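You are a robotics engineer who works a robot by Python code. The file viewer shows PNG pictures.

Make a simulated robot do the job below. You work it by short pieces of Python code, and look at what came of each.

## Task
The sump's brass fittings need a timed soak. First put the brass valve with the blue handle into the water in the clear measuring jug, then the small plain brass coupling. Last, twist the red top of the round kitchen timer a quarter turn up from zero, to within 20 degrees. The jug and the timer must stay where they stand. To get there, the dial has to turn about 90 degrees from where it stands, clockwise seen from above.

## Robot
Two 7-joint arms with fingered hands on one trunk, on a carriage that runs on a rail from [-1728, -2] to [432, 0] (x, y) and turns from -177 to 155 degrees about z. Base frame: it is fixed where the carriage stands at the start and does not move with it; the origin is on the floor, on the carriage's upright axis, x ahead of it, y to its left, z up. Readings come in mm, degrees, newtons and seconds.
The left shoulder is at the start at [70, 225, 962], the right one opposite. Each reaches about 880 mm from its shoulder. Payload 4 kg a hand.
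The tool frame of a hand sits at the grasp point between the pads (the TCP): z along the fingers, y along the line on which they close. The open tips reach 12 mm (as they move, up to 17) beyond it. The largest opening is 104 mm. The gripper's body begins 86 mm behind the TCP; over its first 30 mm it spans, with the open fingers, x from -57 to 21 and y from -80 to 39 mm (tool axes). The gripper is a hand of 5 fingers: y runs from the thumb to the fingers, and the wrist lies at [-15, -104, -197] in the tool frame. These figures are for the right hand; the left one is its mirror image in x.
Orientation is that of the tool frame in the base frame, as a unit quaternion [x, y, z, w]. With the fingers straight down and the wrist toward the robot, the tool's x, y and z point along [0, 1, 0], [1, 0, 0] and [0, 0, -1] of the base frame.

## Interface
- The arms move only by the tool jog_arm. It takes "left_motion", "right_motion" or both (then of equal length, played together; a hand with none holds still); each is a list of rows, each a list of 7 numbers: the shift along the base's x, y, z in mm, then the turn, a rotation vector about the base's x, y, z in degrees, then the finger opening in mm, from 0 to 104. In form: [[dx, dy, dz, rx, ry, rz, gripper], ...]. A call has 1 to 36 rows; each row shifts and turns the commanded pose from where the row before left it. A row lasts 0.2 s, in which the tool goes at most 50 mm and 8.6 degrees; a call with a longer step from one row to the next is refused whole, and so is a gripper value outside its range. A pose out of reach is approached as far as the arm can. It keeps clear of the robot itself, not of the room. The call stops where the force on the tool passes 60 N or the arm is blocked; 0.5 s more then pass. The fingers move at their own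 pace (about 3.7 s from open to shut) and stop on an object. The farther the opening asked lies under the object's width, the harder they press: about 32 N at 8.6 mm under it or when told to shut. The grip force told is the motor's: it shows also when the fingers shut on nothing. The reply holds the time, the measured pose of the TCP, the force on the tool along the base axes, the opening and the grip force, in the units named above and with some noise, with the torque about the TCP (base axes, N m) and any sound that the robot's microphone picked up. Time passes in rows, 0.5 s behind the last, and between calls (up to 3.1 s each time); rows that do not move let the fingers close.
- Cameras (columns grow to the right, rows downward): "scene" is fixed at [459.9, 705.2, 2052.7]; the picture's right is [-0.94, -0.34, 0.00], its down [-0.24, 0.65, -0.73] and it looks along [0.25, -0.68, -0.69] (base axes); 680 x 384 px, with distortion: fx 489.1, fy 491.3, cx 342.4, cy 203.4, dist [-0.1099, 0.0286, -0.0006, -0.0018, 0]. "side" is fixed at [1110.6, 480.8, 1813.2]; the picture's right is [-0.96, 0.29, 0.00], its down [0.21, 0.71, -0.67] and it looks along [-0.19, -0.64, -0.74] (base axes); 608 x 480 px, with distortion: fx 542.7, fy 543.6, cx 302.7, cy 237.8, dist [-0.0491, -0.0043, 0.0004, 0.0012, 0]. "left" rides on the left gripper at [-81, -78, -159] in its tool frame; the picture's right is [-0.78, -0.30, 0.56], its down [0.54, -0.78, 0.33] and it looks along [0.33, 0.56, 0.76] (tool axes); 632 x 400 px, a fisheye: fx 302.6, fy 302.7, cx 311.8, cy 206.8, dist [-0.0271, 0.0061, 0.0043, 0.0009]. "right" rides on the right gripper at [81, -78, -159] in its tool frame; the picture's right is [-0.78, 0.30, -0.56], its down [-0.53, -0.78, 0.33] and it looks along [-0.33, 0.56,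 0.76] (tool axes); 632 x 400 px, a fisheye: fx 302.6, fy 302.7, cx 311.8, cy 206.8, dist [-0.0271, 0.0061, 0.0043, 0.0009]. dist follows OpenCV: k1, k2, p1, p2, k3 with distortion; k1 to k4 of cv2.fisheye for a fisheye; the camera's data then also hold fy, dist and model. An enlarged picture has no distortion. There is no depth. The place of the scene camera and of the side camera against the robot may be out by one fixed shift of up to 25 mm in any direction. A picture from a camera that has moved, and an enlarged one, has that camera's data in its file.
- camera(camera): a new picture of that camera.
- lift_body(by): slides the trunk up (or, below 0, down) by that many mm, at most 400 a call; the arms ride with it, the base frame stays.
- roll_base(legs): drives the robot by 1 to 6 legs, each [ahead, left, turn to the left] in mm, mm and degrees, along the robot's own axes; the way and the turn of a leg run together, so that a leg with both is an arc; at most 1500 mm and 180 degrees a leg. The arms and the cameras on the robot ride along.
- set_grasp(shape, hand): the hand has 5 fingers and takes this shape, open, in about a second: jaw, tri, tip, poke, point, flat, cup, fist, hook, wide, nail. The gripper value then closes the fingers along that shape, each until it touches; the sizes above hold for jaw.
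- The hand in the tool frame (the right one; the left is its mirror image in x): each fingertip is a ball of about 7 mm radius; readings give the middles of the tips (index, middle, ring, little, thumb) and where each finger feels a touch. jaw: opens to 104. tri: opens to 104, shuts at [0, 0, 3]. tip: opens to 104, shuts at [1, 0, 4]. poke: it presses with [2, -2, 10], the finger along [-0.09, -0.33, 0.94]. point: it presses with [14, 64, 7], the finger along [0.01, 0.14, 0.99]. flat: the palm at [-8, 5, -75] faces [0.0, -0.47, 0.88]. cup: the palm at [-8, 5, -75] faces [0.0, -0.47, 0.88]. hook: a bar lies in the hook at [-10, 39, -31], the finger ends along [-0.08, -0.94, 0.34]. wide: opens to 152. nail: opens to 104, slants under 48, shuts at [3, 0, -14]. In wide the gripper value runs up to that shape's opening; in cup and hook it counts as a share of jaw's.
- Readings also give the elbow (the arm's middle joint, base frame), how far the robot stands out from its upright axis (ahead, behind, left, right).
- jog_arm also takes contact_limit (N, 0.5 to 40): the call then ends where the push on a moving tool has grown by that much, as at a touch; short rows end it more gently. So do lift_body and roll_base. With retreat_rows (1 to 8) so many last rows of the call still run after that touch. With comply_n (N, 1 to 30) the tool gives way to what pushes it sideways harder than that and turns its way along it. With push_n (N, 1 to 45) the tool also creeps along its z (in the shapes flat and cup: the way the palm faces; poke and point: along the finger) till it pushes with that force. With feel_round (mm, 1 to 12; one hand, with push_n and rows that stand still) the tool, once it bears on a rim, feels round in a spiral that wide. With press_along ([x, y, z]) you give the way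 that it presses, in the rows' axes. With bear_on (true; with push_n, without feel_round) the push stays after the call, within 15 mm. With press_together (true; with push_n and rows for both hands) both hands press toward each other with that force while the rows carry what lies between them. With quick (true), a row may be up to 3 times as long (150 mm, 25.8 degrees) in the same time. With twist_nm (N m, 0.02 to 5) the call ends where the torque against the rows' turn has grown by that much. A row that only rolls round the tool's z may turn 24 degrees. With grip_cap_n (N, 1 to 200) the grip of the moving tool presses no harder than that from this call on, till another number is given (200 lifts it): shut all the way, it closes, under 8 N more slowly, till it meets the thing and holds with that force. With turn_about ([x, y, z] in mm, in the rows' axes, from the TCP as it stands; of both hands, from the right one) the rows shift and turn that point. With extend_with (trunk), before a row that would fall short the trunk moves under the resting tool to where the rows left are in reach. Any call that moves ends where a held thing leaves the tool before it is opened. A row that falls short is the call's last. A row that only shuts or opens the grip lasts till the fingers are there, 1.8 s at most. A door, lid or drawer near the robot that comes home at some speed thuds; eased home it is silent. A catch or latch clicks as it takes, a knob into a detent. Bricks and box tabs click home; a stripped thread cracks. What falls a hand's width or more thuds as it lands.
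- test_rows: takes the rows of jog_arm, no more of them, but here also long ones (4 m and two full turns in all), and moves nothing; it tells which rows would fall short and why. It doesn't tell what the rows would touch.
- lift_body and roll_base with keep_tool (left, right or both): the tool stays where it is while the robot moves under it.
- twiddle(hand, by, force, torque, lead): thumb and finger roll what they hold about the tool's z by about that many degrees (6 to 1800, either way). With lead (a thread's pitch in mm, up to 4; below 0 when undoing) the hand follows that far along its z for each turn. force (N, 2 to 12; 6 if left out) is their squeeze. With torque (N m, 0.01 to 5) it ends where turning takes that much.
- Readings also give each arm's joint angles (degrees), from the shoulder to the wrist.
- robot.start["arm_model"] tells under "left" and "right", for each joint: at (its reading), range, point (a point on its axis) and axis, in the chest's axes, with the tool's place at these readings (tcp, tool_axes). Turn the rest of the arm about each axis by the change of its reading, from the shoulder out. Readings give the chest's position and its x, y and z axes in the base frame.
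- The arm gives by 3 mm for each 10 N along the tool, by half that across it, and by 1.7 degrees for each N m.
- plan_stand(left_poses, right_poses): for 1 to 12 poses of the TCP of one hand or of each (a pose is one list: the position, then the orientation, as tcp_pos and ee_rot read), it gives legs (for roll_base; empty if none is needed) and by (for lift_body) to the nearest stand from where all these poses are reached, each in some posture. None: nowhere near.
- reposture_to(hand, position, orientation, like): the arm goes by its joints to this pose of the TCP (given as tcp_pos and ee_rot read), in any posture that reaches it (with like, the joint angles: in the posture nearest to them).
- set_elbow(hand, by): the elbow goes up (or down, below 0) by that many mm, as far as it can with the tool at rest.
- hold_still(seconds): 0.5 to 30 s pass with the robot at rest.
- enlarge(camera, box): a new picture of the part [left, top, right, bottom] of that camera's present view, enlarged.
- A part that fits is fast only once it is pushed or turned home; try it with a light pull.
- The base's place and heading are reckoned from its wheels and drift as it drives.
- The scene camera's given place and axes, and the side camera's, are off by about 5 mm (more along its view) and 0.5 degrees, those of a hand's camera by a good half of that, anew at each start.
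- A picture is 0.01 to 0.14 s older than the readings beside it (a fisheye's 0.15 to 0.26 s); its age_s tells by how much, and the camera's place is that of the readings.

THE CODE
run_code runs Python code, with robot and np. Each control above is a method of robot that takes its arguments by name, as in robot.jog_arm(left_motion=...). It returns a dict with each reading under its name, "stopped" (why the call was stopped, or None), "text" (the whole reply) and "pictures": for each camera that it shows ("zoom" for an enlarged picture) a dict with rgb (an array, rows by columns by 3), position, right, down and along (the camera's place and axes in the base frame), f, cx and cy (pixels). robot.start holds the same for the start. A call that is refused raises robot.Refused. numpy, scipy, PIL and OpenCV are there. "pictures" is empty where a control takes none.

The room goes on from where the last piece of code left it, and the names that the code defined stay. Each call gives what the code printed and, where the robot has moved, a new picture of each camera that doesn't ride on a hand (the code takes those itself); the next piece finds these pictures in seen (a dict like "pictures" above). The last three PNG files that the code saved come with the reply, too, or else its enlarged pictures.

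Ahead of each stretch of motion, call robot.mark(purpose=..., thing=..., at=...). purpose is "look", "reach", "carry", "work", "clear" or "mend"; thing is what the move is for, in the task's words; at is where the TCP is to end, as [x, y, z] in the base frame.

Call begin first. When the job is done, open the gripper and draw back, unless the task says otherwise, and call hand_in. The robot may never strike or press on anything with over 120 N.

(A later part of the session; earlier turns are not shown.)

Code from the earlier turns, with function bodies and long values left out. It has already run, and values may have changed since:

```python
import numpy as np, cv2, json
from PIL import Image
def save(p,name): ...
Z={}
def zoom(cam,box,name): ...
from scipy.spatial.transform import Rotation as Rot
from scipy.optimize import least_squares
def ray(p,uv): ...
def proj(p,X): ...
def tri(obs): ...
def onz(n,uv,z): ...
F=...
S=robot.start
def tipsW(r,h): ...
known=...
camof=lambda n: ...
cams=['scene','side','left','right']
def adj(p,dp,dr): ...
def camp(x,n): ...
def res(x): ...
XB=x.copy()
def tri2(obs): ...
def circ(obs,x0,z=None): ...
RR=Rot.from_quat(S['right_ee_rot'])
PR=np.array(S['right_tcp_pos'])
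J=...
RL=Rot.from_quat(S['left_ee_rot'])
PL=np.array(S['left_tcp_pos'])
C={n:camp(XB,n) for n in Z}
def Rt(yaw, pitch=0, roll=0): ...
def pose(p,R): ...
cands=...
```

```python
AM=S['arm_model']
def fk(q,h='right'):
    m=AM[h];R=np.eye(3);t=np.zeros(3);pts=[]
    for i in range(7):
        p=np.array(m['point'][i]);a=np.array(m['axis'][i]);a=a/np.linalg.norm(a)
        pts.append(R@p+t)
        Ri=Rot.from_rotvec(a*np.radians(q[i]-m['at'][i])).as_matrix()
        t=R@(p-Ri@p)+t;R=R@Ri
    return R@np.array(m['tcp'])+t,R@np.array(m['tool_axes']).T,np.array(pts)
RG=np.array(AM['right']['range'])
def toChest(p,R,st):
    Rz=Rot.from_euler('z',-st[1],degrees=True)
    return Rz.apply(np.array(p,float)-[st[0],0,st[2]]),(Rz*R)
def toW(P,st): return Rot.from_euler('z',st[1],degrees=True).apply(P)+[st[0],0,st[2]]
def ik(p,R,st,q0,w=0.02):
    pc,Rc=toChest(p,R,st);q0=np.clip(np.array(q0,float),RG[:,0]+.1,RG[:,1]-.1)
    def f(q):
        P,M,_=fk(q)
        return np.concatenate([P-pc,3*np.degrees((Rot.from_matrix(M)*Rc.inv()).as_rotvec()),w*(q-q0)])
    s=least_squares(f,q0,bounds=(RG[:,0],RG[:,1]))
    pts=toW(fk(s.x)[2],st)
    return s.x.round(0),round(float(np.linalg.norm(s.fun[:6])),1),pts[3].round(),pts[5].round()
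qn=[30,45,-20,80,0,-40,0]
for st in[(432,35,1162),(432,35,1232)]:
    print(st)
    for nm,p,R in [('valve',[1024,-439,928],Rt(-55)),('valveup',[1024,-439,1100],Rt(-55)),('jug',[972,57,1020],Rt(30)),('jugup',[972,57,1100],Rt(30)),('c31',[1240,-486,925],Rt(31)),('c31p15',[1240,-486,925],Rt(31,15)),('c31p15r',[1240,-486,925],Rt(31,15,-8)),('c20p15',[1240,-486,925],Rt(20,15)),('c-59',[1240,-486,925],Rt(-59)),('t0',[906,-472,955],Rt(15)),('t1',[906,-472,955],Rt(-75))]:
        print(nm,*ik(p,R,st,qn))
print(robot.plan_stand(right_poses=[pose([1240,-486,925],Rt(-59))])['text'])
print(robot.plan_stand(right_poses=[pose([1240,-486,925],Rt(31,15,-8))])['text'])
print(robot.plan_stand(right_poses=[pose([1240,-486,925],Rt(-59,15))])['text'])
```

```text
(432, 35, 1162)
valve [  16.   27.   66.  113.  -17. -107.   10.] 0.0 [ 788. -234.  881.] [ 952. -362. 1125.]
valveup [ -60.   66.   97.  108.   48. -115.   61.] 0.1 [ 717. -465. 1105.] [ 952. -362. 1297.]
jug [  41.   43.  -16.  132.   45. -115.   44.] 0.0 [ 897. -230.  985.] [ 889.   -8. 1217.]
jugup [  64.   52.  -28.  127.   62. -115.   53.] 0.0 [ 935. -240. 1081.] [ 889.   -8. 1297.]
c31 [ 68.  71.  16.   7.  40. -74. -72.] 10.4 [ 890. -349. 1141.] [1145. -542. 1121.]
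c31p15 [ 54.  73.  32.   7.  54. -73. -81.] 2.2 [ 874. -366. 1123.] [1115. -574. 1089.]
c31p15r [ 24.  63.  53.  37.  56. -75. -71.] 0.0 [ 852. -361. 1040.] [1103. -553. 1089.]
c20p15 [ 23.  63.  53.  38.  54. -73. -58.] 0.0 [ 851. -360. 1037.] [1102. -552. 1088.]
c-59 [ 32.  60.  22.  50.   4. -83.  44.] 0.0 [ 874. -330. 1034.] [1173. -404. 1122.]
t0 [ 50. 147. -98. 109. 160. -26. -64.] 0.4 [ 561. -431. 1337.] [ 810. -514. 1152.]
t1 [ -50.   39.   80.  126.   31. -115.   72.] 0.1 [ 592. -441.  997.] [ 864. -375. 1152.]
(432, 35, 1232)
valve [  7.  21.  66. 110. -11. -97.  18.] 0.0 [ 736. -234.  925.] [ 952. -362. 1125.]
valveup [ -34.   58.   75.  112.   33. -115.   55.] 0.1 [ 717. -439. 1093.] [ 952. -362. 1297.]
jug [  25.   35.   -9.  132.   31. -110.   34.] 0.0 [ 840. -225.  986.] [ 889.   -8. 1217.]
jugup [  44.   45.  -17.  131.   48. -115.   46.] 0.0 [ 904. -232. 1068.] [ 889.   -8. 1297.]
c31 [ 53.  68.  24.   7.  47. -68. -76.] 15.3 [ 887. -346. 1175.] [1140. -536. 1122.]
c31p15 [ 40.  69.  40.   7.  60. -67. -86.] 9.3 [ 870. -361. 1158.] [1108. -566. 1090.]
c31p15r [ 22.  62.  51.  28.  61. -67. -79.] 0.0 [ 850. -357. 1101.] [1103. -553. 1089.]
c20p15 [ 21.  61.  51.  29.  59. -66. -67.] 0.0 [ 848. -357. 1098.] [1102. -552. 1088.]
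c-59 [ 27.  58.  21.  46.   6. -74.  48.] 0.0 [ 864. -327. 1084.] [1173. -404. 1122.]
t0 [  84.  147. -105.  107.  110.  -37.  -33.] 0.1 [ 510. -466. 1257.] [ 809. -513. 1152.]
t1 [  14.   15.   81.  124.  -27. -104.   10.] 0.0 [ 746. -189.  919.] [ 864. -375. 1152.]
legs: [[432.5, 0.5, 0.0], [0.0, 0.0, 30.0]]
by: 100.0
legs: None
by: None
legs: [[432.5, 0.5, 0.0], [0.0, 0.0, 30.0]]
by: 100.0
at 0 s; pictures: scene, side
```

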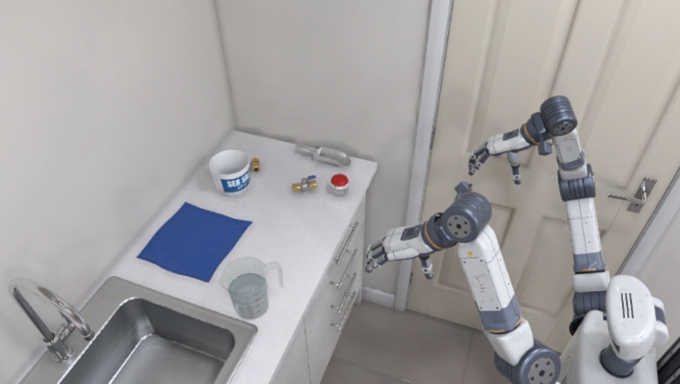

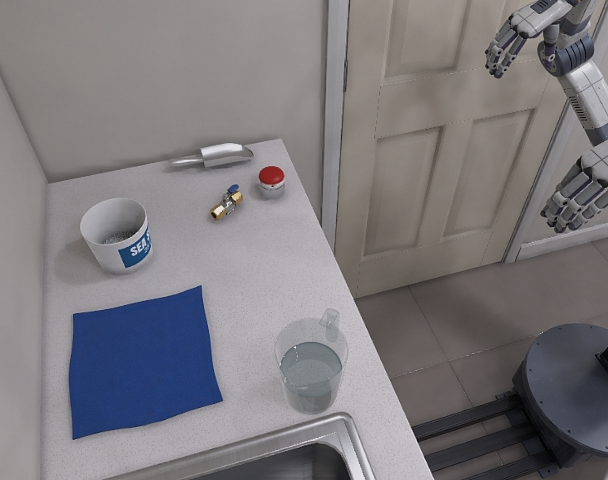

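```python
st=(432,30,1300)
qn=[20,40,20,90,0,-70,10]
Q={}
for nm,p,R in [('valve',[1035,-431,928],Rt(-55)),('valveup',[1030,-420,1060],Rt(-55)),('mid',[1000,-200,1110],Rt(-10)),('jug',[960,63,1003],Rt(30)),('jugup',[960,63,1110],Rt(30)),('c',[1240,-486,925],Rt(-59,0,8)),('cup',[1220,-486,1070],Rt(-59,0,8)),('t0',[906,-472,955],Rt(0)),('t1',[906,-472,955],Rt(-90))]:
    r=ik(p,R,st,qn);Q[nm]=r[0];print(nm,*r)
q0=np.array(S['right_joint angles'])
r=ik([424,-307,1257],Rt(0),(0,0,1300),q0);print('keep',*r);qk=r[0]
for qa in(q0,qk):
    print([toW(fk(qa+(Q['valveup']-qa)*s)[0],st).round().tolist() for s in np.linspace(0,1,9)])
```

```text
valve [  3.  19.  53. 103. -10. -88.  31.] 0.0 [ 692. -255.  985.] [ 963. -354. 1125.]
valveup [  13.   28.   52.  113.  -12. -109.   23.] 0.0 [ 758. -272. 1017.] [ 958. -343. 1257.]
mid [   2.   47.   27.  135.   33. -115.   42.] 0.0 [ 754. -368. 1075.] [ 895. -197. 1307.]
jug [  13.   15.   -9.  127.   10. -101.   17.] 0.0 [ 730. -188.  984.] [ 877.   -2. 1200.]
jugup [  34.   28.  -17.  130.   29. -115.   34.] 0.0 [ 842. -203. 1059.] [ 877.   -2. 1307.]
c [ 33.  45.  31.  42.  -6. -62.  46.] 0.0 [ 851. -303. 1112.] [1150. -418. 1118.]
cup [ 36.  48.  34.  62.  -6. -84.  38.] 0.0 [ 857. -314. 1131.] [1130. -418. 1263.]
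t0 [-20.  18.  80. 111.  47. -90. -29.] 0.0 [ 574. -320. 1001.] [ 802. -487. 1152.]
t1 [   5.   11.   66.  116.  -30. -102.   41.] 0.0 [ 678. -211.  971.] [ 891. -368. 1152.]
keep [ 131.   80. -100.  131.  -93.   85. -129.] 0.0 [ 130. -557. 1347.] [ 320. -322. 1454.]
[[952.0, -54.0, 1596.0], [925.0, 108.0, 1616.0], [873.0, 169.0, 1692.0], [896.0, 110.0, 1782.0], [1018.0, -26.0, 1791.0], [1161.0, -177.0, 1666.0], [1227.0, -299.0, 1444.0], [1174.0, -379.0, 1217.0], [1032.0, -420.0, 1065.0]]
[[952.0, -52.0, 1257.0], [896.0, 81.0, 1337.0], [822.0, 146.0, 1466.0], [801.0, 111.0, 1614.0], [877.0, -9.0, 1707.0], [1018.0, -163.0, 1674.0], [1132.0, -298.0, 1504.0], [1140.0, -385.0, 1268.0], [1032.0, -420.0, 1065.0]]
at 0 s; pictures: none, as the robot has not moved
```

```python
robot.mark(purpose='reach',thing='brass valve with the blue handle',at=[953,-54,1257])
r=robot.roll_base(legs=[[432.5,0.5,0],[0,0,30]])
print(r['text'])
LAST=r
def cam(c,name):
    global LAST
    rr=robot.camera(camera=c);p=rr['pictures'][c];Z[name]=p;save(p,name+'.png');return rr
rr=cam('right','rA');print(rr.keys())
```

```text
clock: 4.2
left_tcp_pos: [879.7, 350.9, 1276.1]
left_ee_rot: [0.499, 0.867, 0.0, 0.0]
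left_contact_force: [-0.5, 0.3, -1.2]
left_moment: [0.01, -0.01, -0.03]
left_finger_gap: 103.4
left_grip_force: 0.0
left_shape: jaw
left_fingertips: [[-6.0, 57.1, 2.8], [10.9, 60.0, 3.3], [27.7, 59.8, 0.1], [42.4, 57.7, -18.7], [0.1, -59.4, 1.7]]
left_joint angles: [137.4, -6.2, -50.2, 15.2, 54.6, -109.5, 18.9]
left_elbow: [586.8, 295.8, 1218.1]
right_tcp_pos: [944.5, -54.4, 1258.3]
right_ee_rot: [0.499, 0.866, 0.0, -0.002]
right_contact_force: [0.3, -1.3, 1.0]
right_moment: [0.0, 0.03, -0.04]
right_finger_gap: 103.5
right_grip_force: 0.0
right_shape: jaw
right_fingertips: [[6.1, 57.4, 2.5], [-10.9, 59.1, 4.0], [-28.4, 59.2, 0.4], [-42.7, 56.8, -19.5], [-0.2, -59.4, 1.9]]
right_joint angles: [150.5, 44.2, -85.3, 70.9, -80.0, 115.2, -150.3]
right_elbow: [815.0, -287.5, 1188.5]
trunk travel left (down, up): [-457.0, 483.0]
robot x, y, heading: [424.4, -1.5, 30.1]
stands out: [646.0, 2117.0, 1296.0, 515.0]
chest position: [423.7, 0.5, 962.9]
chest axes: [[0.8654, 0.5011, 0.0001], [-0.5011, 0.8654, 0.0005], [0.0001, -0.0004, 1.0]]
dict_keys(['stopped', 'text', 'taken', 'pictures'])
at 4 s; pictures: scene, side, rA.png
```

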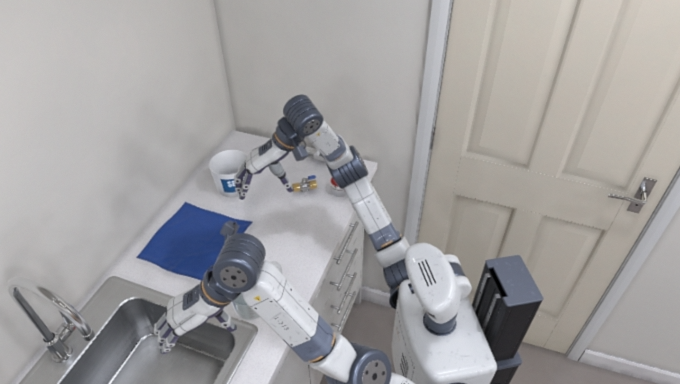

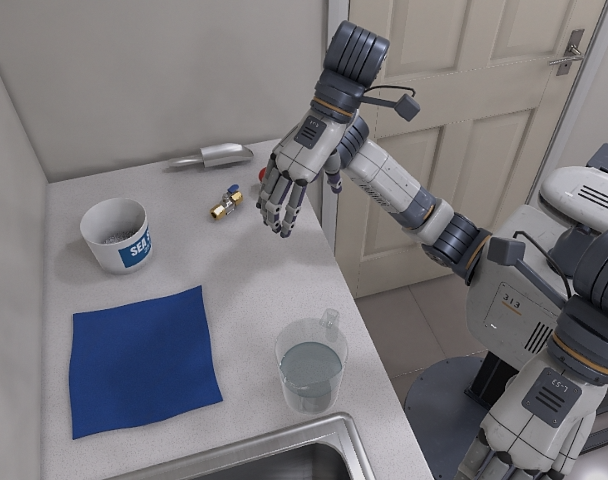

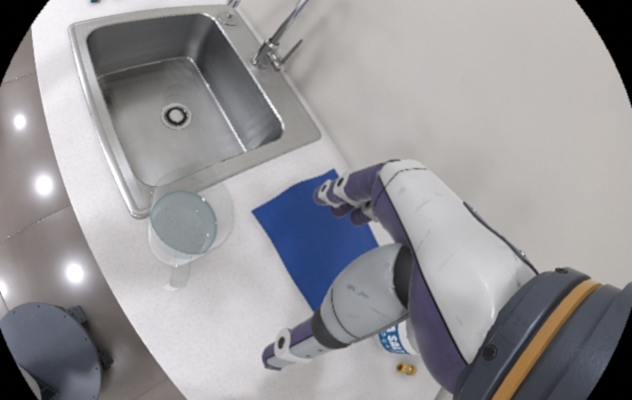

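```python
R1=LAST
cam('left','lA')
zoom('right',[135,155,275,295],'rA1')
zoom('side',[245,130,365,250],'dA1')
zoom('scene',[215,140,315,210],'sA1')
def overlay(n,curves,name,p=None,scale=1):
    p=p or Z[n];im=np.ascontiguousarray(Z[n]['rgb'].astype(np.uint8))
    if scale!=1: im=cv2.resize(im,None,fx=scale,fy=scale,interpolation=cv2.INTER_CUBIC)
    for P in curves:
        for u,v in proj(p,P):
            if abs(u)<5000 and abs(v)<5000: cv2.circle(im,(int(round((u+.5)*scale-.5)),int(round((v+.5)*scale-.5))),1,(255,0,0),-1)
    Image.fromarray(im).save(name+'.png');return im
def ring(c,r,n=48):
    a=np.linspace(0,2*np.pi,n,endpoint=False);return np.array(c)+r*np.stack([np.cos(a),np.sin(a),0*a],1)
jug=[ring([972.3,57.5,1055.2],58.9),ring([972,57.6,990.9],52.4),ring([972,58,911],47.1),np.array([[1127,32.8,913.1]])]
overlay('rA1',jug,'o1')
T=tipsW(R1,'right')
overlay('dA1',[T],'o2',camp(XB,'dA1'));overlay('sA1',[T],'o3',camp(XB,'sA1'))
print(proj(camp(XB,'dA1'),T).round(),proj(camp(XB,'sA1'),T).round())
```

```text
rA1 (632, 632, 3) {'position': array([ 836.1,  -23. , 1417.3]), 'right': array([ 0.6454, -0.5251,  0.5547]), 'down': array([-0.4048, -0.851 , -0.3345]), 'along': array([ 0.6478, -0.0086, -0.7618]), 'f': 1106.0, 'cx': 767.2, 'cy': 234.1, 'age_s': 0.196}
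dA1 (480, 608, 3) {'position': array([1110.6,  480.8, 1813.2]), 'right': array([-0.9572,  0.2895,  0.    ]), 'down': array([ 0.2146,  0.7096, -0.6711]), 'along': array([-0.1943, -0.6424, -0.7414]), 'f': 2168.0, 'cx': 294.7, 'cy': 431.3, 'age_s': 0.054}
sA1 (385, 680, 3) {'position': array([ 459.9,  705.2, 2052.7]), 'right': array([-0.939 , -0.3439,  0.    ]), 'down': array([-0.2366,  0.646 , -0.7258]), 'along': array([ 0.2496, -0.6815, -0.688 ]), 'f': 2680.9, 'cx': 767.0, 'cy': 348.6, 'age_s': 0.09}
[[219. 408.]
 [182. 390.]
 [147. 359.]
 [121. 297.]
 [423. 234.]] [[213. 306.]
 [209. 284.]
 [206. 252.]
 [205. 197.]
 [477. 265.]]
at 4 s; pictures: o1.png, o2.png, o3.png
```

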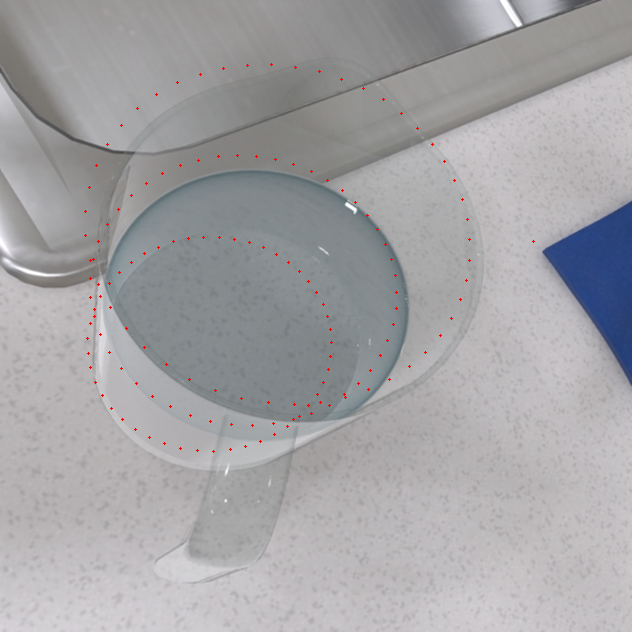

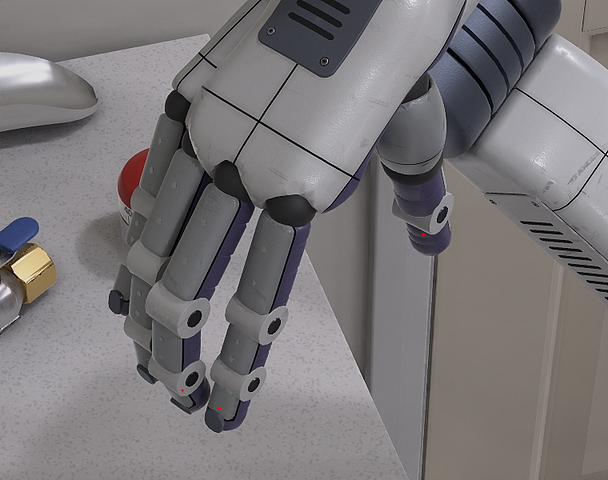

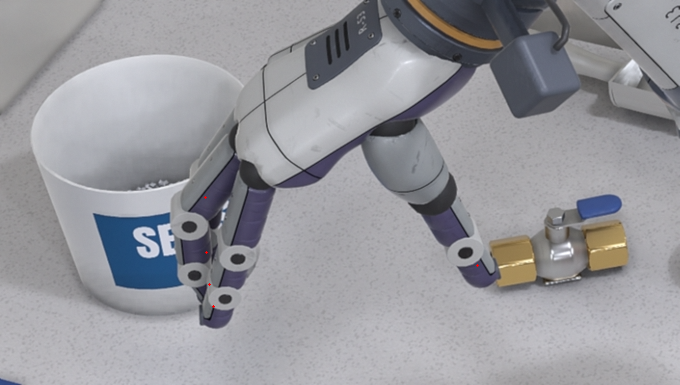

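```python
zoom('right',[380,340,440,395],'rA2')
zoom('right',[240,155,350,235],'rA3')
save(Z['lA'],'lA.png')
```

```text
rA2 (632, 632, 3) {'position': array([ 836.1,  -23. , 1417.3]), 'right': array([ 0.6454, -0.5251,  0.5547]), 'down': array([-0.4048, -0.851 , -0.3345]), 'along': array([ 0.6478, -0.0086, -0.7618]), 'f': 2071.1, 'cx': -497.1, 'cy': -1001.4, 'age_s': 0.196}
rA3 (632, 632, 3) {'position': array([ 836.1,  -23. , 1417.3]), 'right': array([ 0.6454, -0.5251,  0.5547]), 'down': array([-0.4048, -0.851 , -0.3345]), 'along': array([ 0.6478, -0.0086, -0.7618]), 'f': 1694.1, 'cx': 414.6, 'cy': 384.3, 'age_s': 0.196}
at 4 s; pictures: rA2.png, rA3.png, lA.png
```

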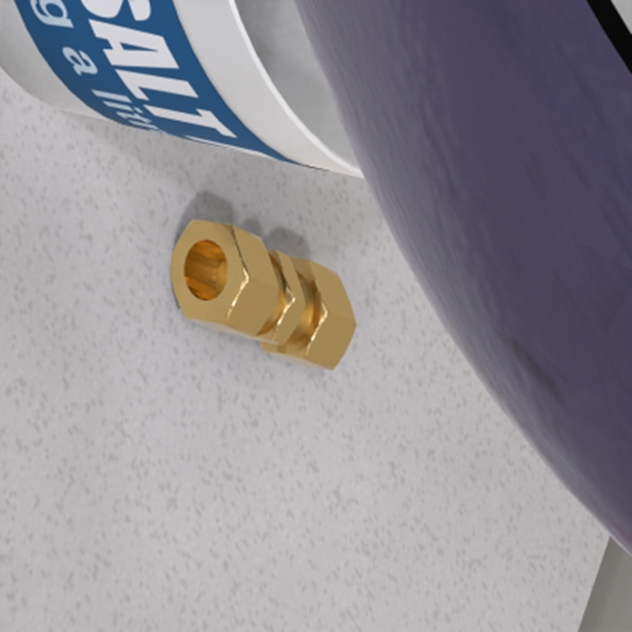

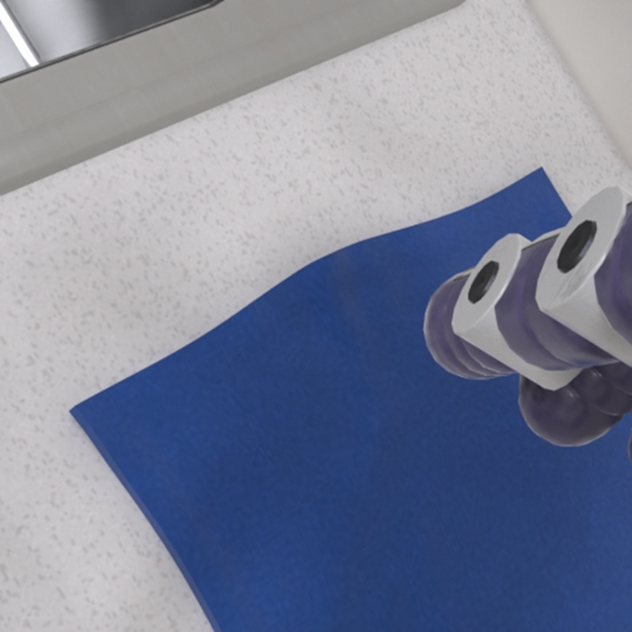

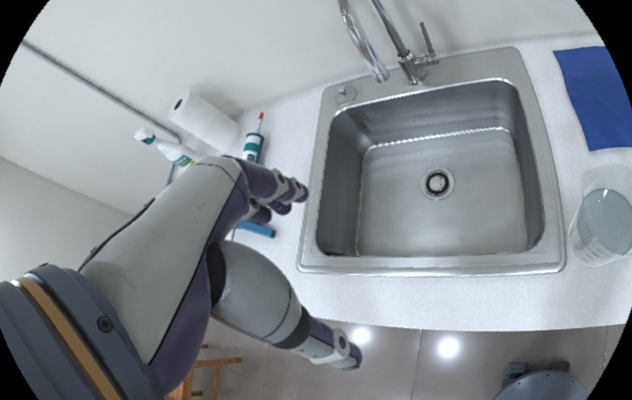

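```python
OLD={'left','right','r1','r2','r3','r4','l1','l2'}
F['cloth']+= [('rA3',(70,411)),('lA',(590,151))]
F['cloth4']=[('rA3',(542,167)),('lA',(553,51)),('side',(73,438.5)),('scene',(137,256.5)),('left',(310,53.5))]
F['chole']=[('s6',(346,256)),('r4',(264.5,300)),('l1',(43.5,452)),('rA2',(206.5,269.5))]
F['ctop1']=[('s6',(337,209)),('r4',(291,278)),('rA2',(247,277))]
F['ctop2']=[('s6',(323,89)),('r4',(378,309)),('rA2',(356,323))]
F['vnut']+=[('d5',(280,178))]
names=list(F)
HP={'iPIP':[('s5',(187,232)),('d4',(188,259)),('sA1',(237,259)),('dA1',(274,326)),('rA3',(576,246))],
    'iDIP':[('s5',(161,263)),('d4',(154,309)),('sA1',(226,298.5)),('dA1',(254,384)),('rA3',(483,282))],
    'tIP':[('s5',(382,295)),('d4',(353,255)),('sA1',(465,253)),('dA1',(442,213))],
    'mPIP':[('s5',(155,193)),('d4',(131,236)),('sA1',(189,227)),('dA1',(194,319))]}
hn=list(HP)
def odo(x,P,vec=False):
    R=Rot.from_euler('z',x[30],degrees=True)
    return R.apply(P) if vec else R.apply(np.array(P)-[424,0,0])+[424+x[28],x[29],0]
def camp2(x,n):
    i=cams.index(camof(n));p=Z[n];dp=x[3+6*i:6+6*i];dr=x[6+6*i:9+6*i]
    if i<2: q=adj(p,dp+x[:3],dr)
    else:
        M=np.array([p['right'],p['down'],p['along']]).T;q=adj(p,M@dp,M@dr)
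    if i<2 or n in OLD:
        q['position']=odo(x,q['position'])
        for k in['right','down','along']:q[k]=odo(x,q[k],True)
    return q
def res2(x):
    r=list(x[:3]/15)+[x[28]/8,x[29]/5,x[30]/.6]
    for i in range(4):
        r+=list(x[3+6*i:6+6*i]/(4 if i<2 else 2));r+=list(x[6+6*i:9+6*i]/(.35 if i<2 else .2))
    CC={}
    def c(n):
        if n not in CC: CC[n]=camp2(x,n)
        return CC[n]
    for j,k in enumerate(names):
        X=x[31+3*j:34+3*j]
        for n,uv in F[k]:
            s=max(0.8,Z[n]['f']*(0.0018 if n[0] in 'lr' else 0.0006))
            r+=list((proj(c(n),X)[0]-uv)/s)
        if k in('farR','farL'): r.append((X[2]-x[27])/1)
        if k.startswith('cloth'): r.append((X[2]-x[27]-2)/1.5)
    o=31+3*len(names)
    for j,k in enumerate(hn):
        X=x[o+3*j:o+3+3*j]
        for n,uv in HP[k]:
            if n in('s5','d4'): W=odo(x,RR.apply(X)+PR)
            else: W=Rot.from_quat(R1['right_ee_rot']).apply(X)+R1['right_tcp_pos']
            r+=list((proj(c(n),W)[0]-uv)/(6 if n[0]=='r' else 1.8))
    for n,uv,X in known: r+=list((proj(c(n),odo(x,X))[0]-uv)/3)
    for n,uv,X in [('rA3',(478,325),T[0]),('sA1',(217,313),T[0]),('sA1',(481,273),T[4]),('dA1',(430,238),T[4])]: r+=list((proj(c(n),X)[0]-uv)/(8 if n[0]=='r' else 3))
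    return np.array(r)
x0=np.concatenate([XB[:28],np.zeros(3)]+[tri(F[k])[0] for k in names]+[[17,43,-38],[15,52,-14],[9,-53,-20],[-1,63,-43]])
sol=least_squares(res2,x0);x=sol.x
print(sol.cost,len(sol.fun)-len(x),x[:3].round(1),x[3:27].reshape(4,6).round(2),x[27:31])
sd=np.sqrt(np.diag(np.linalg.inv(sol.jac.T@sol.jac)))
for j,k in enumerate(names+hn):print(k,x[31+3*j:34+3*j].round(1),sd[31+3*j:34+3*j].round(1))
XB2=x.copy()
class CC_(dict):
    def __missing__(s,n): return camp2(XB2,n)
C=CC_()
print('water',circ([('s2',[(320,134),(250,157),(215,220),(290,287),(380,250),(402,195),(375,150)]),('d2',[(270,171),(200,194),(157,265),(385,260),(350,200),(270,378)]),('rA1',[(250,170),(160,198),(350,197),(409,300),(385,385),(108,270),(260,440)])],[980,50,1000,55]))
print('jug rim',circ([('s2',[(305,53),(250,65),(350,62),(401,130),(380,180),(330,214)]),('d2',[(270,82),(200,98),(150,145),(136,195),(408,205),(390,150),(385,270),(350,302)]),('rA1',[(483,260),(455,165),(455,350),(400,394),(190,95),(135,143),(98,240)])],[980,50,1050,60]))
```

```text
18.275418786354457 107 [2.8 4.  2.8] [[ 1.81 -1.14  2.38  0.19  0.1   0.02]
 [-1.61  1.43 -2.18 -0.3  -0.17  0.1 ]
 [ 1.16 -1.48  2.23  0.16  0.22 -0.08]
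 [ 1.61 -2.41 -0.65  0.22 -0.19  0.02]] [ 9.14393362e+02  3.02283658e+00 -2.59658903e+00  8.45503663e-03]
farR [ 833.1 -668.9  913.6] [2.  3.7 2.7]
farL [1443.  -666.3  914.7] [3.6 4.4 2.8]
vnut [1027.1 -439.9  963.4] [1.5 2.6 2.3]
mark [ 884.5 -454.3  936.4] [1.4 2.6 2.3]
cloth [1129.3   29.7  916. ] [1.7 1.3 2.5]
cloth2 [1122.8 -235.   916.1] [2.  2.2 2.7]
cloth3 [1383.7 -237.4  917.1] [3.2 2.7 2.9]
chole [1227.9 -464.7  927.2] [2.7 3.3 3.1]
vtip [ 993.3 -464.5  963.9] [1.5 2.7 2.3]
cloth4 [1389.6   26.2  917.7] [3.  1.7 2.9]
ctop1 [1229.3 -466.6  940.6] [2.7 3.5 3.2]
ctop2 [1254.6 -507.3  942.3] [2.9 3.8 3.3]
iPIP [ 16.4  42.8 -36.8] [0.9 0.6 0.9]
iDIP [ 14.2  51.2 -13. ] [0.9 0.6 0.9]
tIP [  9.4 -53.8 -19.6] [1.2 0.8 1.1]
mPIP [ -2.   62.4 -42.2] [1.2 0.7 1.1]
water (array([975.1,  54.3, 992.2,  52.6]), array([-0.5,  0.1, -0.2,  0.9, -0.5, -0.6, -0.9,  0.6, -0.2, -0.3,  0.3,
        0.4, -0.7, -0.5, -0.2,  0.9, -0.1,  0.9,  0.3,  0.3]))
jug rim (array([ 975.7,   54.8, 1057.2,   59.2]), array([-0.6, -0.6, -1.5, -0.2,  0.2, -0.3,  1.2,  1.4,  0.6, -0.7,  0.2,
       -0.9, -0.3, -0.2, -0.4,  0.6,  0.5, -0.1,  0.6, -0.4,  0.9]))
at 4 s; pictures: none, as the robot has not moved
```

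```python
def cur(r=None):
    r=r or LAST;return np.array(r['right_tcp_pos'],float),Rot.from_quat(r['right_ee_rot'])
def longrows(wps,start=None):
    p,R=start or cur();rows=[]
    for P,Q_,g in wps:
        rows.append([*map(float,np.array(P)-p),*map(float,np.degrees((Q_*R.inv()).as_rotvec())),float(g)]);p,R=np.array(P,float),Q_
    return rows
route=[([1030,-420,1060],Rt(-55),60),([1038,-432,930],Rt(-55),60),([1030,-410,1060],Rt(-55),60),([963,60,1110],Rt(25),60),([963,60,1005],Rt(25),60),([963,60,1110],Rt(25),60),([1200,-480,1070],Rt(-59,0,8),70),([1242,-487,928],Rt(-59,0,8),70)]
print(robot.test_rows(right_motion=longrows(route))['text'])
from scipy.spatial.transform import Slerp
def sim(route,H,q,start,n=8):
    p,R=start
    for P,Q_,g in route:
        sl=Slerp([0,1],Rot.concatenate([R,Q_]));worst=0
        for s in np.linspace(0,1,n+1)[1:]:
            o=ik(p+(np.array(P)-p)*s,sl(s),(424,30.1,H),q);q=o[0];worst=max(worst,o[1])
        print(P,q,worst,o[2]);p,R=np.array(P,float),Q_
for H in (1130,1280):
    print(H);p,R=cur();sim(route+[([909,-474,1030],Rt(-20),70),([909,-474,958],Rt(-20),70),([909,-474,958],Rt(-110),70)],H,np.array(LAST['right_joint angles']),(p+[0,0,H-963],R))
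```

```text
right hand would fall short: row 1, 2, 3, 4 (row 1: joint 1, 6 at its end (1 is at the shoulder); short by 270.0 mm and 54.0 degrees; another posture of the arm reaches the last pose; with extend_with the robot looks for a place from which the rows are in reach)
right fingertips at the last pose, as now bent (base frame): [[1278.0, -532.0, 926.0], [1264.0, -541.0, 922.0], [1249.0, -550.0, 924.0], [1233.0, -557.0, 941.0], [1212.0, -435.0, 926.0]]
1130
[1030, -420, 1060] [  73.  109.  -56.  107. -117.  100. -102.] 31.6 [ 685. -486. 1169.]
[1038, -432, 930] [  69.  111.  -77.  109. -122.   79.  -90.] 0 [ 677. -488. 1171.]
[1030, -410, 1060] [  72.  108.  -55.  108. -117.  101. -101.] 0 [ 690. -485. 1168.]
[963, 60, 1110] [  87.   50.  -50.  120. -111.  110. -118.] 0 [ 923. -260. 1129.]
[963, 60, 1005] [  73.   55.  -55.  127. -121.   99. -115.] 0 [ 907. -292. 1080.]
[963, 60, 1110] [  87.   50.  -50.  120. -111.  110. -118.] 0 [ 923. -260. 1129.]
[1200, -480, 1070] [  80.   83.  -50.   62. -136.   90. -120.] 0 [ 817. -420. 1132.]
[1242, -487, 928] [  65.   79.  -57.   51. -129.   70. -113.] 0 [ 832. -405. 1105.]
[909, -474, 1030] [  74.  144.  -71.  118.  -93.   60. -148.] 0 [ 486. -472. 1208.]
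[909, -474, 958] [  78.  143.  -84.  121. -103.   52. -144.] 0 [ 488. -477. 1188.]
[909, -474, 958] [  72.  118.  -76.  114. -110.  112.  -48.] 0 [ 636. -494. 1179.]
1280
[1030, -420, 1060] [ 131.  115. -120.  111. -140.   97. -103.] 6.5 [ 676. -478. 1186.]
[1038, -432, 930] [ 133.  117. -141.  103. -147.   79.  -93.] 0 [ 672. -474. 1173.]
[1030, -410, 1060] [ 133.  115. -122.  112. -140.   99. -102.] 0 [ 680. -476. 1185.]
[963, 60, 1110] [ 123.   56. -123.  129. -117.   67.  -97.] 0 [ 886. -309. 1382.]
[963, 60, 1005] [ 109.   54. -129.  127. -136.   62.  -85.] 0 [ 908. -286. 1338.]
[963, 60, 1110] [ 124.   56. -124.  129. -116.   67.  -97.] 0 [ 885. -309. 1384.]
[1200, -480, 1070] [ 125.   88. -130.   67. -121.   67. -102.] 0 [ 791. -440. 1284.]
[1242, -487, 928] [  89.   69. -135.   41.  -92.   38.  -99.] 0 [ 870. -363. 1263.]
[909, -474, 1030] [  90.  142. -100.  120. -117.   50. -141.] 0 [ 490. -483. 1276.]
[909, -474, 958] [  96.  140. -114.  117. -129.   44. -137.] 0 [ 500. -484. 1246.]
[909, -474, 958] [ 127.  124. -130.  110. -140.  114.  -53.] 0 [ 629. -478. 1163.]
at 4 s; pictures: scene, side
```

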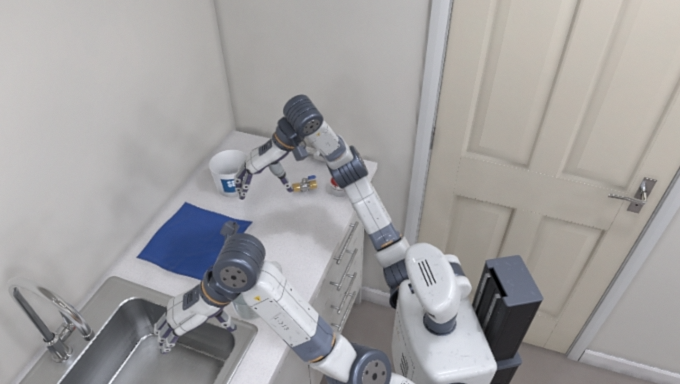

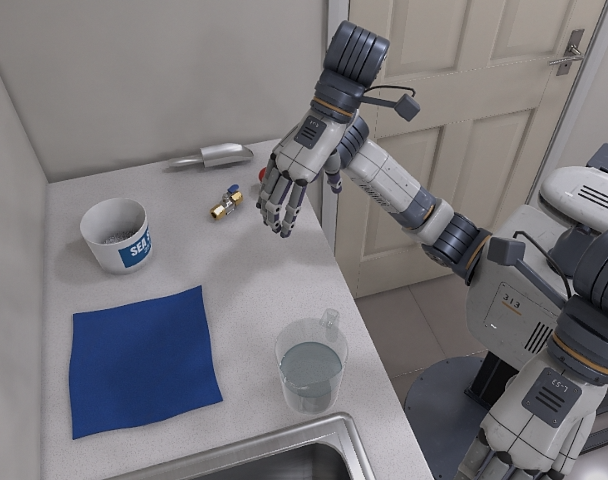

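```python
for L in (170,240,300):
    p,R=cur()
    first=[([1000,-250,1130+L*0.3],Rt(-5),80)]
    full=first+route+[([1200,-480,1080],Rt(-59,0,8),70),([963,60,1110],Rt(25),60)]
    print(L,robot.test_rows(right_motion=longrows(full,(p+[0,0,L],R)))['text'].split('\n')[0])
    full=first+route[:4]+[([909,-474,1030],Rt(-10),70),([909,-474,958],Rt(-10),70),([909,-474,958],Rt(-105),70),([909,-474,1050],Rt(-105),70)]
    print(L,robot.test_rows(right_motion=longrows(full,(p+[0,0,L],R)))['text'].split('\n')[0])
```

```text
170 every row is in reach
170 every row is in reach
240 every row is in reach
240 every row is in reach
300 every row is in reach
300 every row is in reach
at 4 s; pictures: scene, side
```

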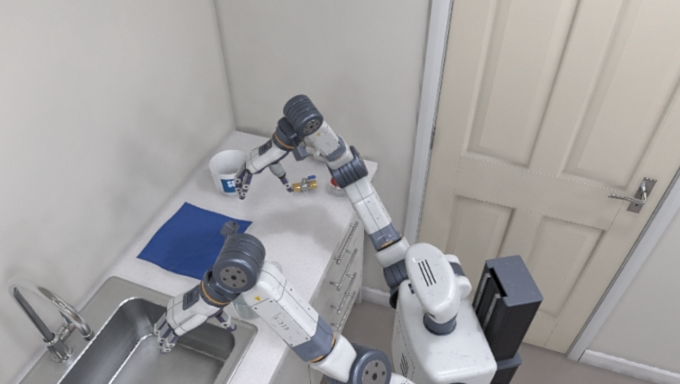

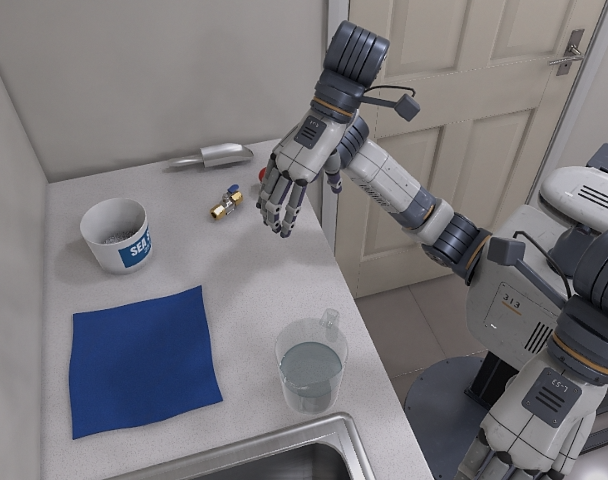

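```python
robot.mark(purpose='reach',thing='brass valve with the blue handle',at=[1038,-432,1010])
LAST=robot.lift_body(by=240,keep_tool='right')
def show(r):
    print('\n'.join(l for l in r['text'].split('\n') if not l.startswith(('left_','stands','chest axes','trunk travel'))))
show(LAST)
from scipy.interpolate import PchipInterpolator
def path(wps,g,v=40,w=7,start=None,ease=True,g0=None):
    # smooth path through waypoints [(pos,Rot)], returns rows
    p,R=start or cur()
    P=np.array([p]+[np.array(a[0],float) for a in wps]);Rs=Rot.concatenate([R]+[a[1] for a in wps])
    d=[max(np.linalg.norm(P[i+1]-P[i])/v,np.degrees((Rs[i+1]*Rs[i].inv()).magnitude())/w,1e-3) for i in range(len(wps))]
    t=np.concatenate([[0],np.cumsum(d)]);f=PchipInterpolator(t,P);sl=Slerp(t,Rs)
    n=max(1,int(np.ceil(t[-1])))
    while True:
        ws=np.ones(n)
        if ease and n>=3: ws=np.concatenate([[.35,.7],np.ones(n-2),[.7,.35]])
        s=np.concatenate([[0],np.cumsum(ws)]);s=np.clip(s/s[-1]*t[-1],0,t[-1])
        X=f(s);Q_=sl(s)
        rows=[[*map(float,X[i+1]-X[i]),*map(float,np.degrees((Q_[i+1]*Q_[i].inv()).as_rotvec())),float(g)] for i in range(len(s)-1)]
        A=np.array(rows)
        if np.linalg.norm(A[:,:3],axis=1).max()<49.5 and np.linalg.norm(A[:,3:6],axis=1).max()<8.5: return rows
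        n+=1
def go(rows,**k):
    global LAST
    LAST=robot.jog_arm(right_motion=rows,**k);show(LAST);return LAST
VY=-54.5
Vc=np.array([1027.1,-439.9,930.]);xd=Rt(VY).apply([1,0,0])
pre=Vc+13*xd+[0,0,80]
rows=path([([1010,-280,1130],Rt(-15)),(pre,Rt(VY))],62)
print(pre,len(rows),robot.test_rows(right_motion=rows)['text'])
```

```text
clock: 8.4
right_tcp_pos: [944.7, -52.7, 1258.7]
right_ee_rot: [0.499, 0.866, 0.0, -0.002]
right_contact_force: [0.4, 0.4, -0.4]
right_moment: [-0.02, 0.02, 0.0]
right_finger_gap: 103.5
right_grip_force: 0.0
right_shape: jaw
right_fingertips: [[6.1, 57.4, 2.5], [-10.9, 59.1, 4.0], [-28.4, 59.2, 0.4], [-42.7, 56.8, -19.5], [-0.2, -59.4, 1.9]]
right_joint angles: [135.5, 72.3, -90.1, 119.3, -83.7, 95.7, -132.6]
right_elbow: [832.7, -395.5, 1287.6]
robot x, y, heading: [424.4, -1.6, 30.1]
chest position: [424.2, 1.1, 1201.3]
[1037.68350174 -432.35086158 1010.        ] 15 every row is in reach
right fingertips at the last pose, as now bent (base frame): [[1076.0, -476.0, 1006.0], [1063.0, -487.0, 1005.0], [1049.0, -497.0, 1009.0], [1036.0, -504.0, 1028.0], [1004.0, -384.0, 1007.0]]
at 8 s; pictures: scene, side
```

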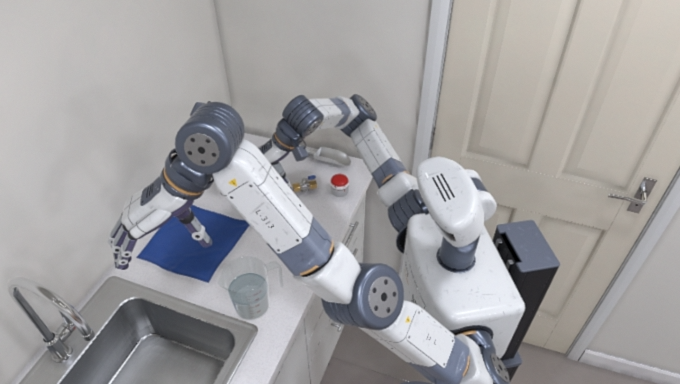

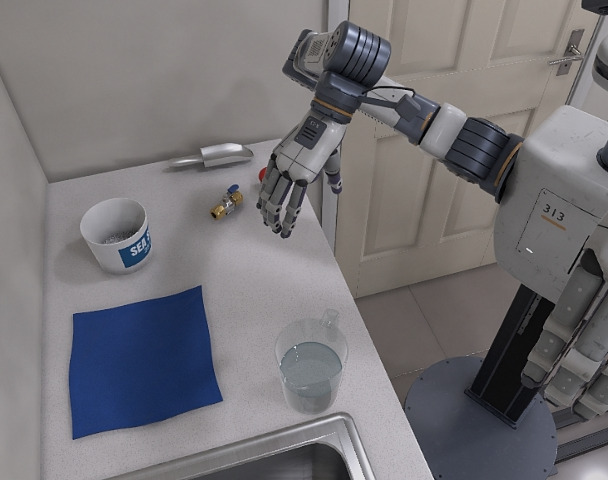

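```python
go(rows);R2=LAST
cam('right','rB')
def hexa(c,ax,af):
    ax=np.array(ax,float);u=np.cross([0,0,1],ax);u/=np.linalg.norm(u);w=np.cross(ax,u)
    a=np.radians(np.arange(7)*60);V=np.array(c)+af/np.sqrt(3)*(np.outer(np.cos(a),w)+np.outer(np.sin(a),u))
    return np.concatenate([np.linspace(V[i],V[i+1],5) for i in range(6)])
def boxof(p,P,m=10):
    uv=proj(p,P);H,W=p['rgb'].shape[:2]
    return [int(max(0,uv[:,0].min()-m)),int(max(0,uv[:,1].min()-m)),int(min(W,uv[:,0].max()+m)),int(min(H,uv[:,1].max()+m))]
vm=[hexa(Vc+s*xd,xd,27) for s in(-42,-17,17,42)]+[np.array([[1027.1,-439.9,963.4]])]
zoom('right',boxof(Z['rB'],np.concatenate(vm),15),'rB1')
overlay('rB1',vm,'o1',C['rB1'])
```

```text
clock: 11.8
right_tcp_pos: [1039.5, -432.1, 1010.2]
right_ee_rot: [0.952, 0.307, -0.001, 0.0]
right_contact_force: [-0.3, 0.0, -0.1]
right_moment: [-0.02, -0.01, 0.0]
right_finger_gap: 62.2
right_grip_force: 0.1
right_shape: jaw
right_fingertips: [[5.7, 38.3, 3.9], [-10.7, 38.1, 4.3], [-27.1, 39.2, -0.1], [-41.6, 40.2, -12.5], [0.3, -39.1, 2.9]]
right_joint angles: [122.0, 112.4, -109.9, 108.7, -134.9, 95.8, -104.5]
right_elbow: [680.1, -483.8, 1137.7]
right joints allow a turn about the tool's z of: [40.0, -50.0]
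robot x, y, heading: [424.4, -1.6, 30.1]
chest position: [424.3, 0.0, 1202.4]
rB1 (632, 632, 3) {'position': array([1057.9, -322.9, 1168.7]), 'right': array([-0.4588, -0.6895,  0.5604]), 'down': array([-0.8872,  0.3201, -0.3323]), 'along': array([ 0.0497, -0.6496, -0.7586]), 'f': 1333.3, 'cx': 550.8, 'cy': -56.2, 'age_s': 0.191}
at 12 s; pictures: scene, side, rB.png, rB1.png, o1.png
```

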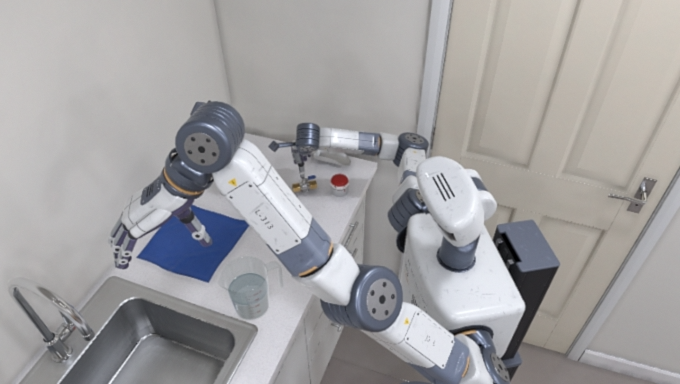

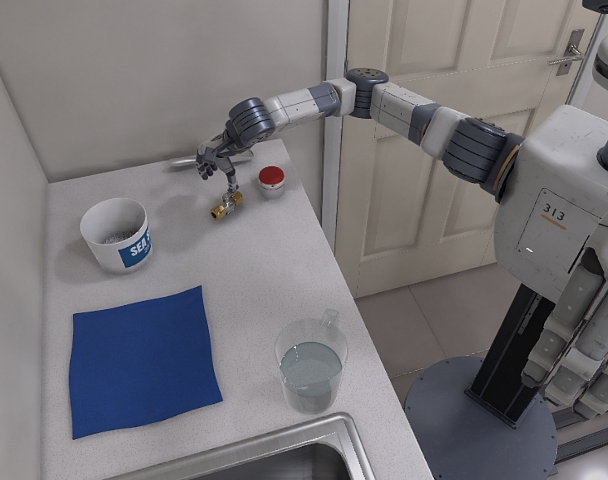

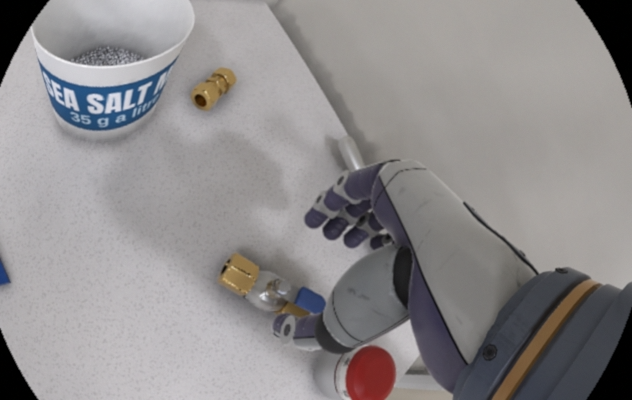

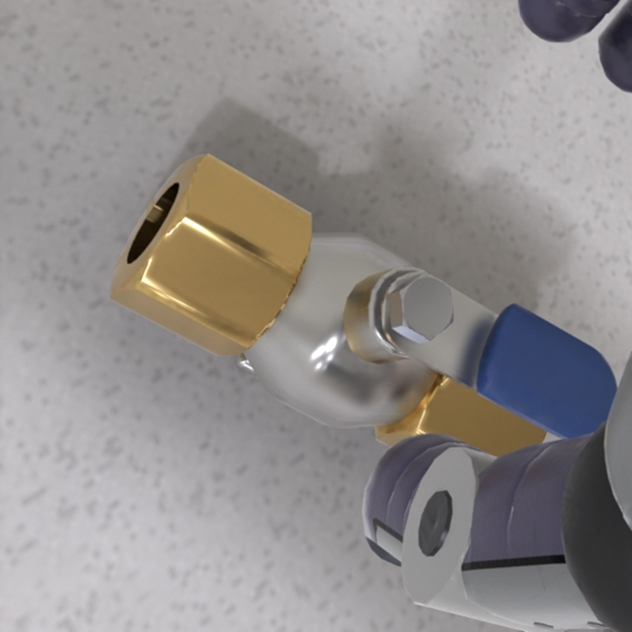

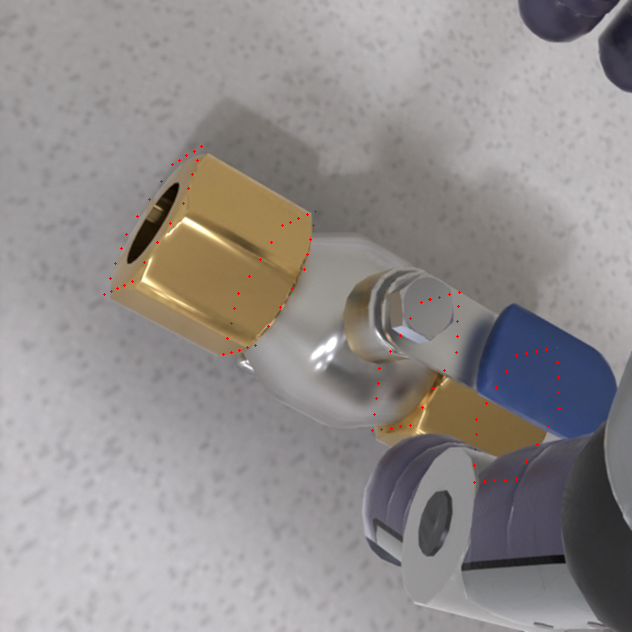

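```python
zoom('right',[180,55,250,120],'rB2')
zoom('right',[305,335,405,400],'rB3')
print(tri2([('rB1',(427,307)),('d5',(280,178)),('r2',(276,394)),('s3',(392,219))]),tri2([('rB1',(153,223)),('d5',(179,358))]))
Vc=np.array([1026.8,-439.7,929.5])
G=Vc+13*xd+[0,0,1]
robot.mark(purpose='reach',thing='brass valve with the blue handle',at=G.tolist())
go(path([(G,Rt(VY))],52,v=16))
cam('right','rC')
```

```text
rB2 (632, 632, 3) {'position': array([1057.9, -322.9, 1168.7]), 'right': array([-0.4588, -0.6895,  0.5604]), 'down': array([-0.8872,  0.3201, -0.3323]), 'along': array([ 0.0497, -0.6496, -0.7586]), 'f': 2059.1, 'cx': 1072.5, 'cy': 1242.2, 'age_s': 0.191}
rB3 (632, 632, 3) {'position': array([1057.9, -322.9, 1168.7]), 'right': array([-0.4588, -0.6895,  0.5604]), 'down': array([-0.8872,  0.3201, -0.3323]), 'along': array([ 0.0497, -0.6496, -0.7586]), 'f': 1559.7, 'cx': 40.9, 'cy': -649.6, 'age_s': 0.191}
(array([1026.5, -439.6,  963.4]), [0.9, 0.3, 0.5, 0.6]) (array([1061.2, -414.6,  931.7]), [0.5, 0.5])
clock: 13.6
right_tcp_pos: [1034.9, -433.3, 929.0]
right_ee_rot: [0.953, 0.303, -0.003, 0.001]
right_contact_force: [0.5, -0.7, -0.8]
right_moment: [-0.01, 0.0, 0.01]
right_finger_gap: 51.5
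right_grip_force: 0.1
right_shape: jaw
right_fingertips: [[6.3, 33.6, 3.7], [-10.6, 33.2, 4.0], [-26.7, 33.9, -0.2], [-40.8, 34.6, -12.6], [0.3, -34.1, 3.4]]
right_joint angles: [119.7, 113.8, -121.7, 107.7, -139.0, 85.2, -96.4]
right_elbow: [670.7, -483.8, 1132.5]
right joints allow a turn about the tool's z of: [290.0, -60.0]
robot x, y, heading: [424.4, -1.6, 30.1]
chest position: [424.3, 0.2, 1202.0]
at 14 s; pictures: scene, side, rB2.png, rB3.png, rC.png
```

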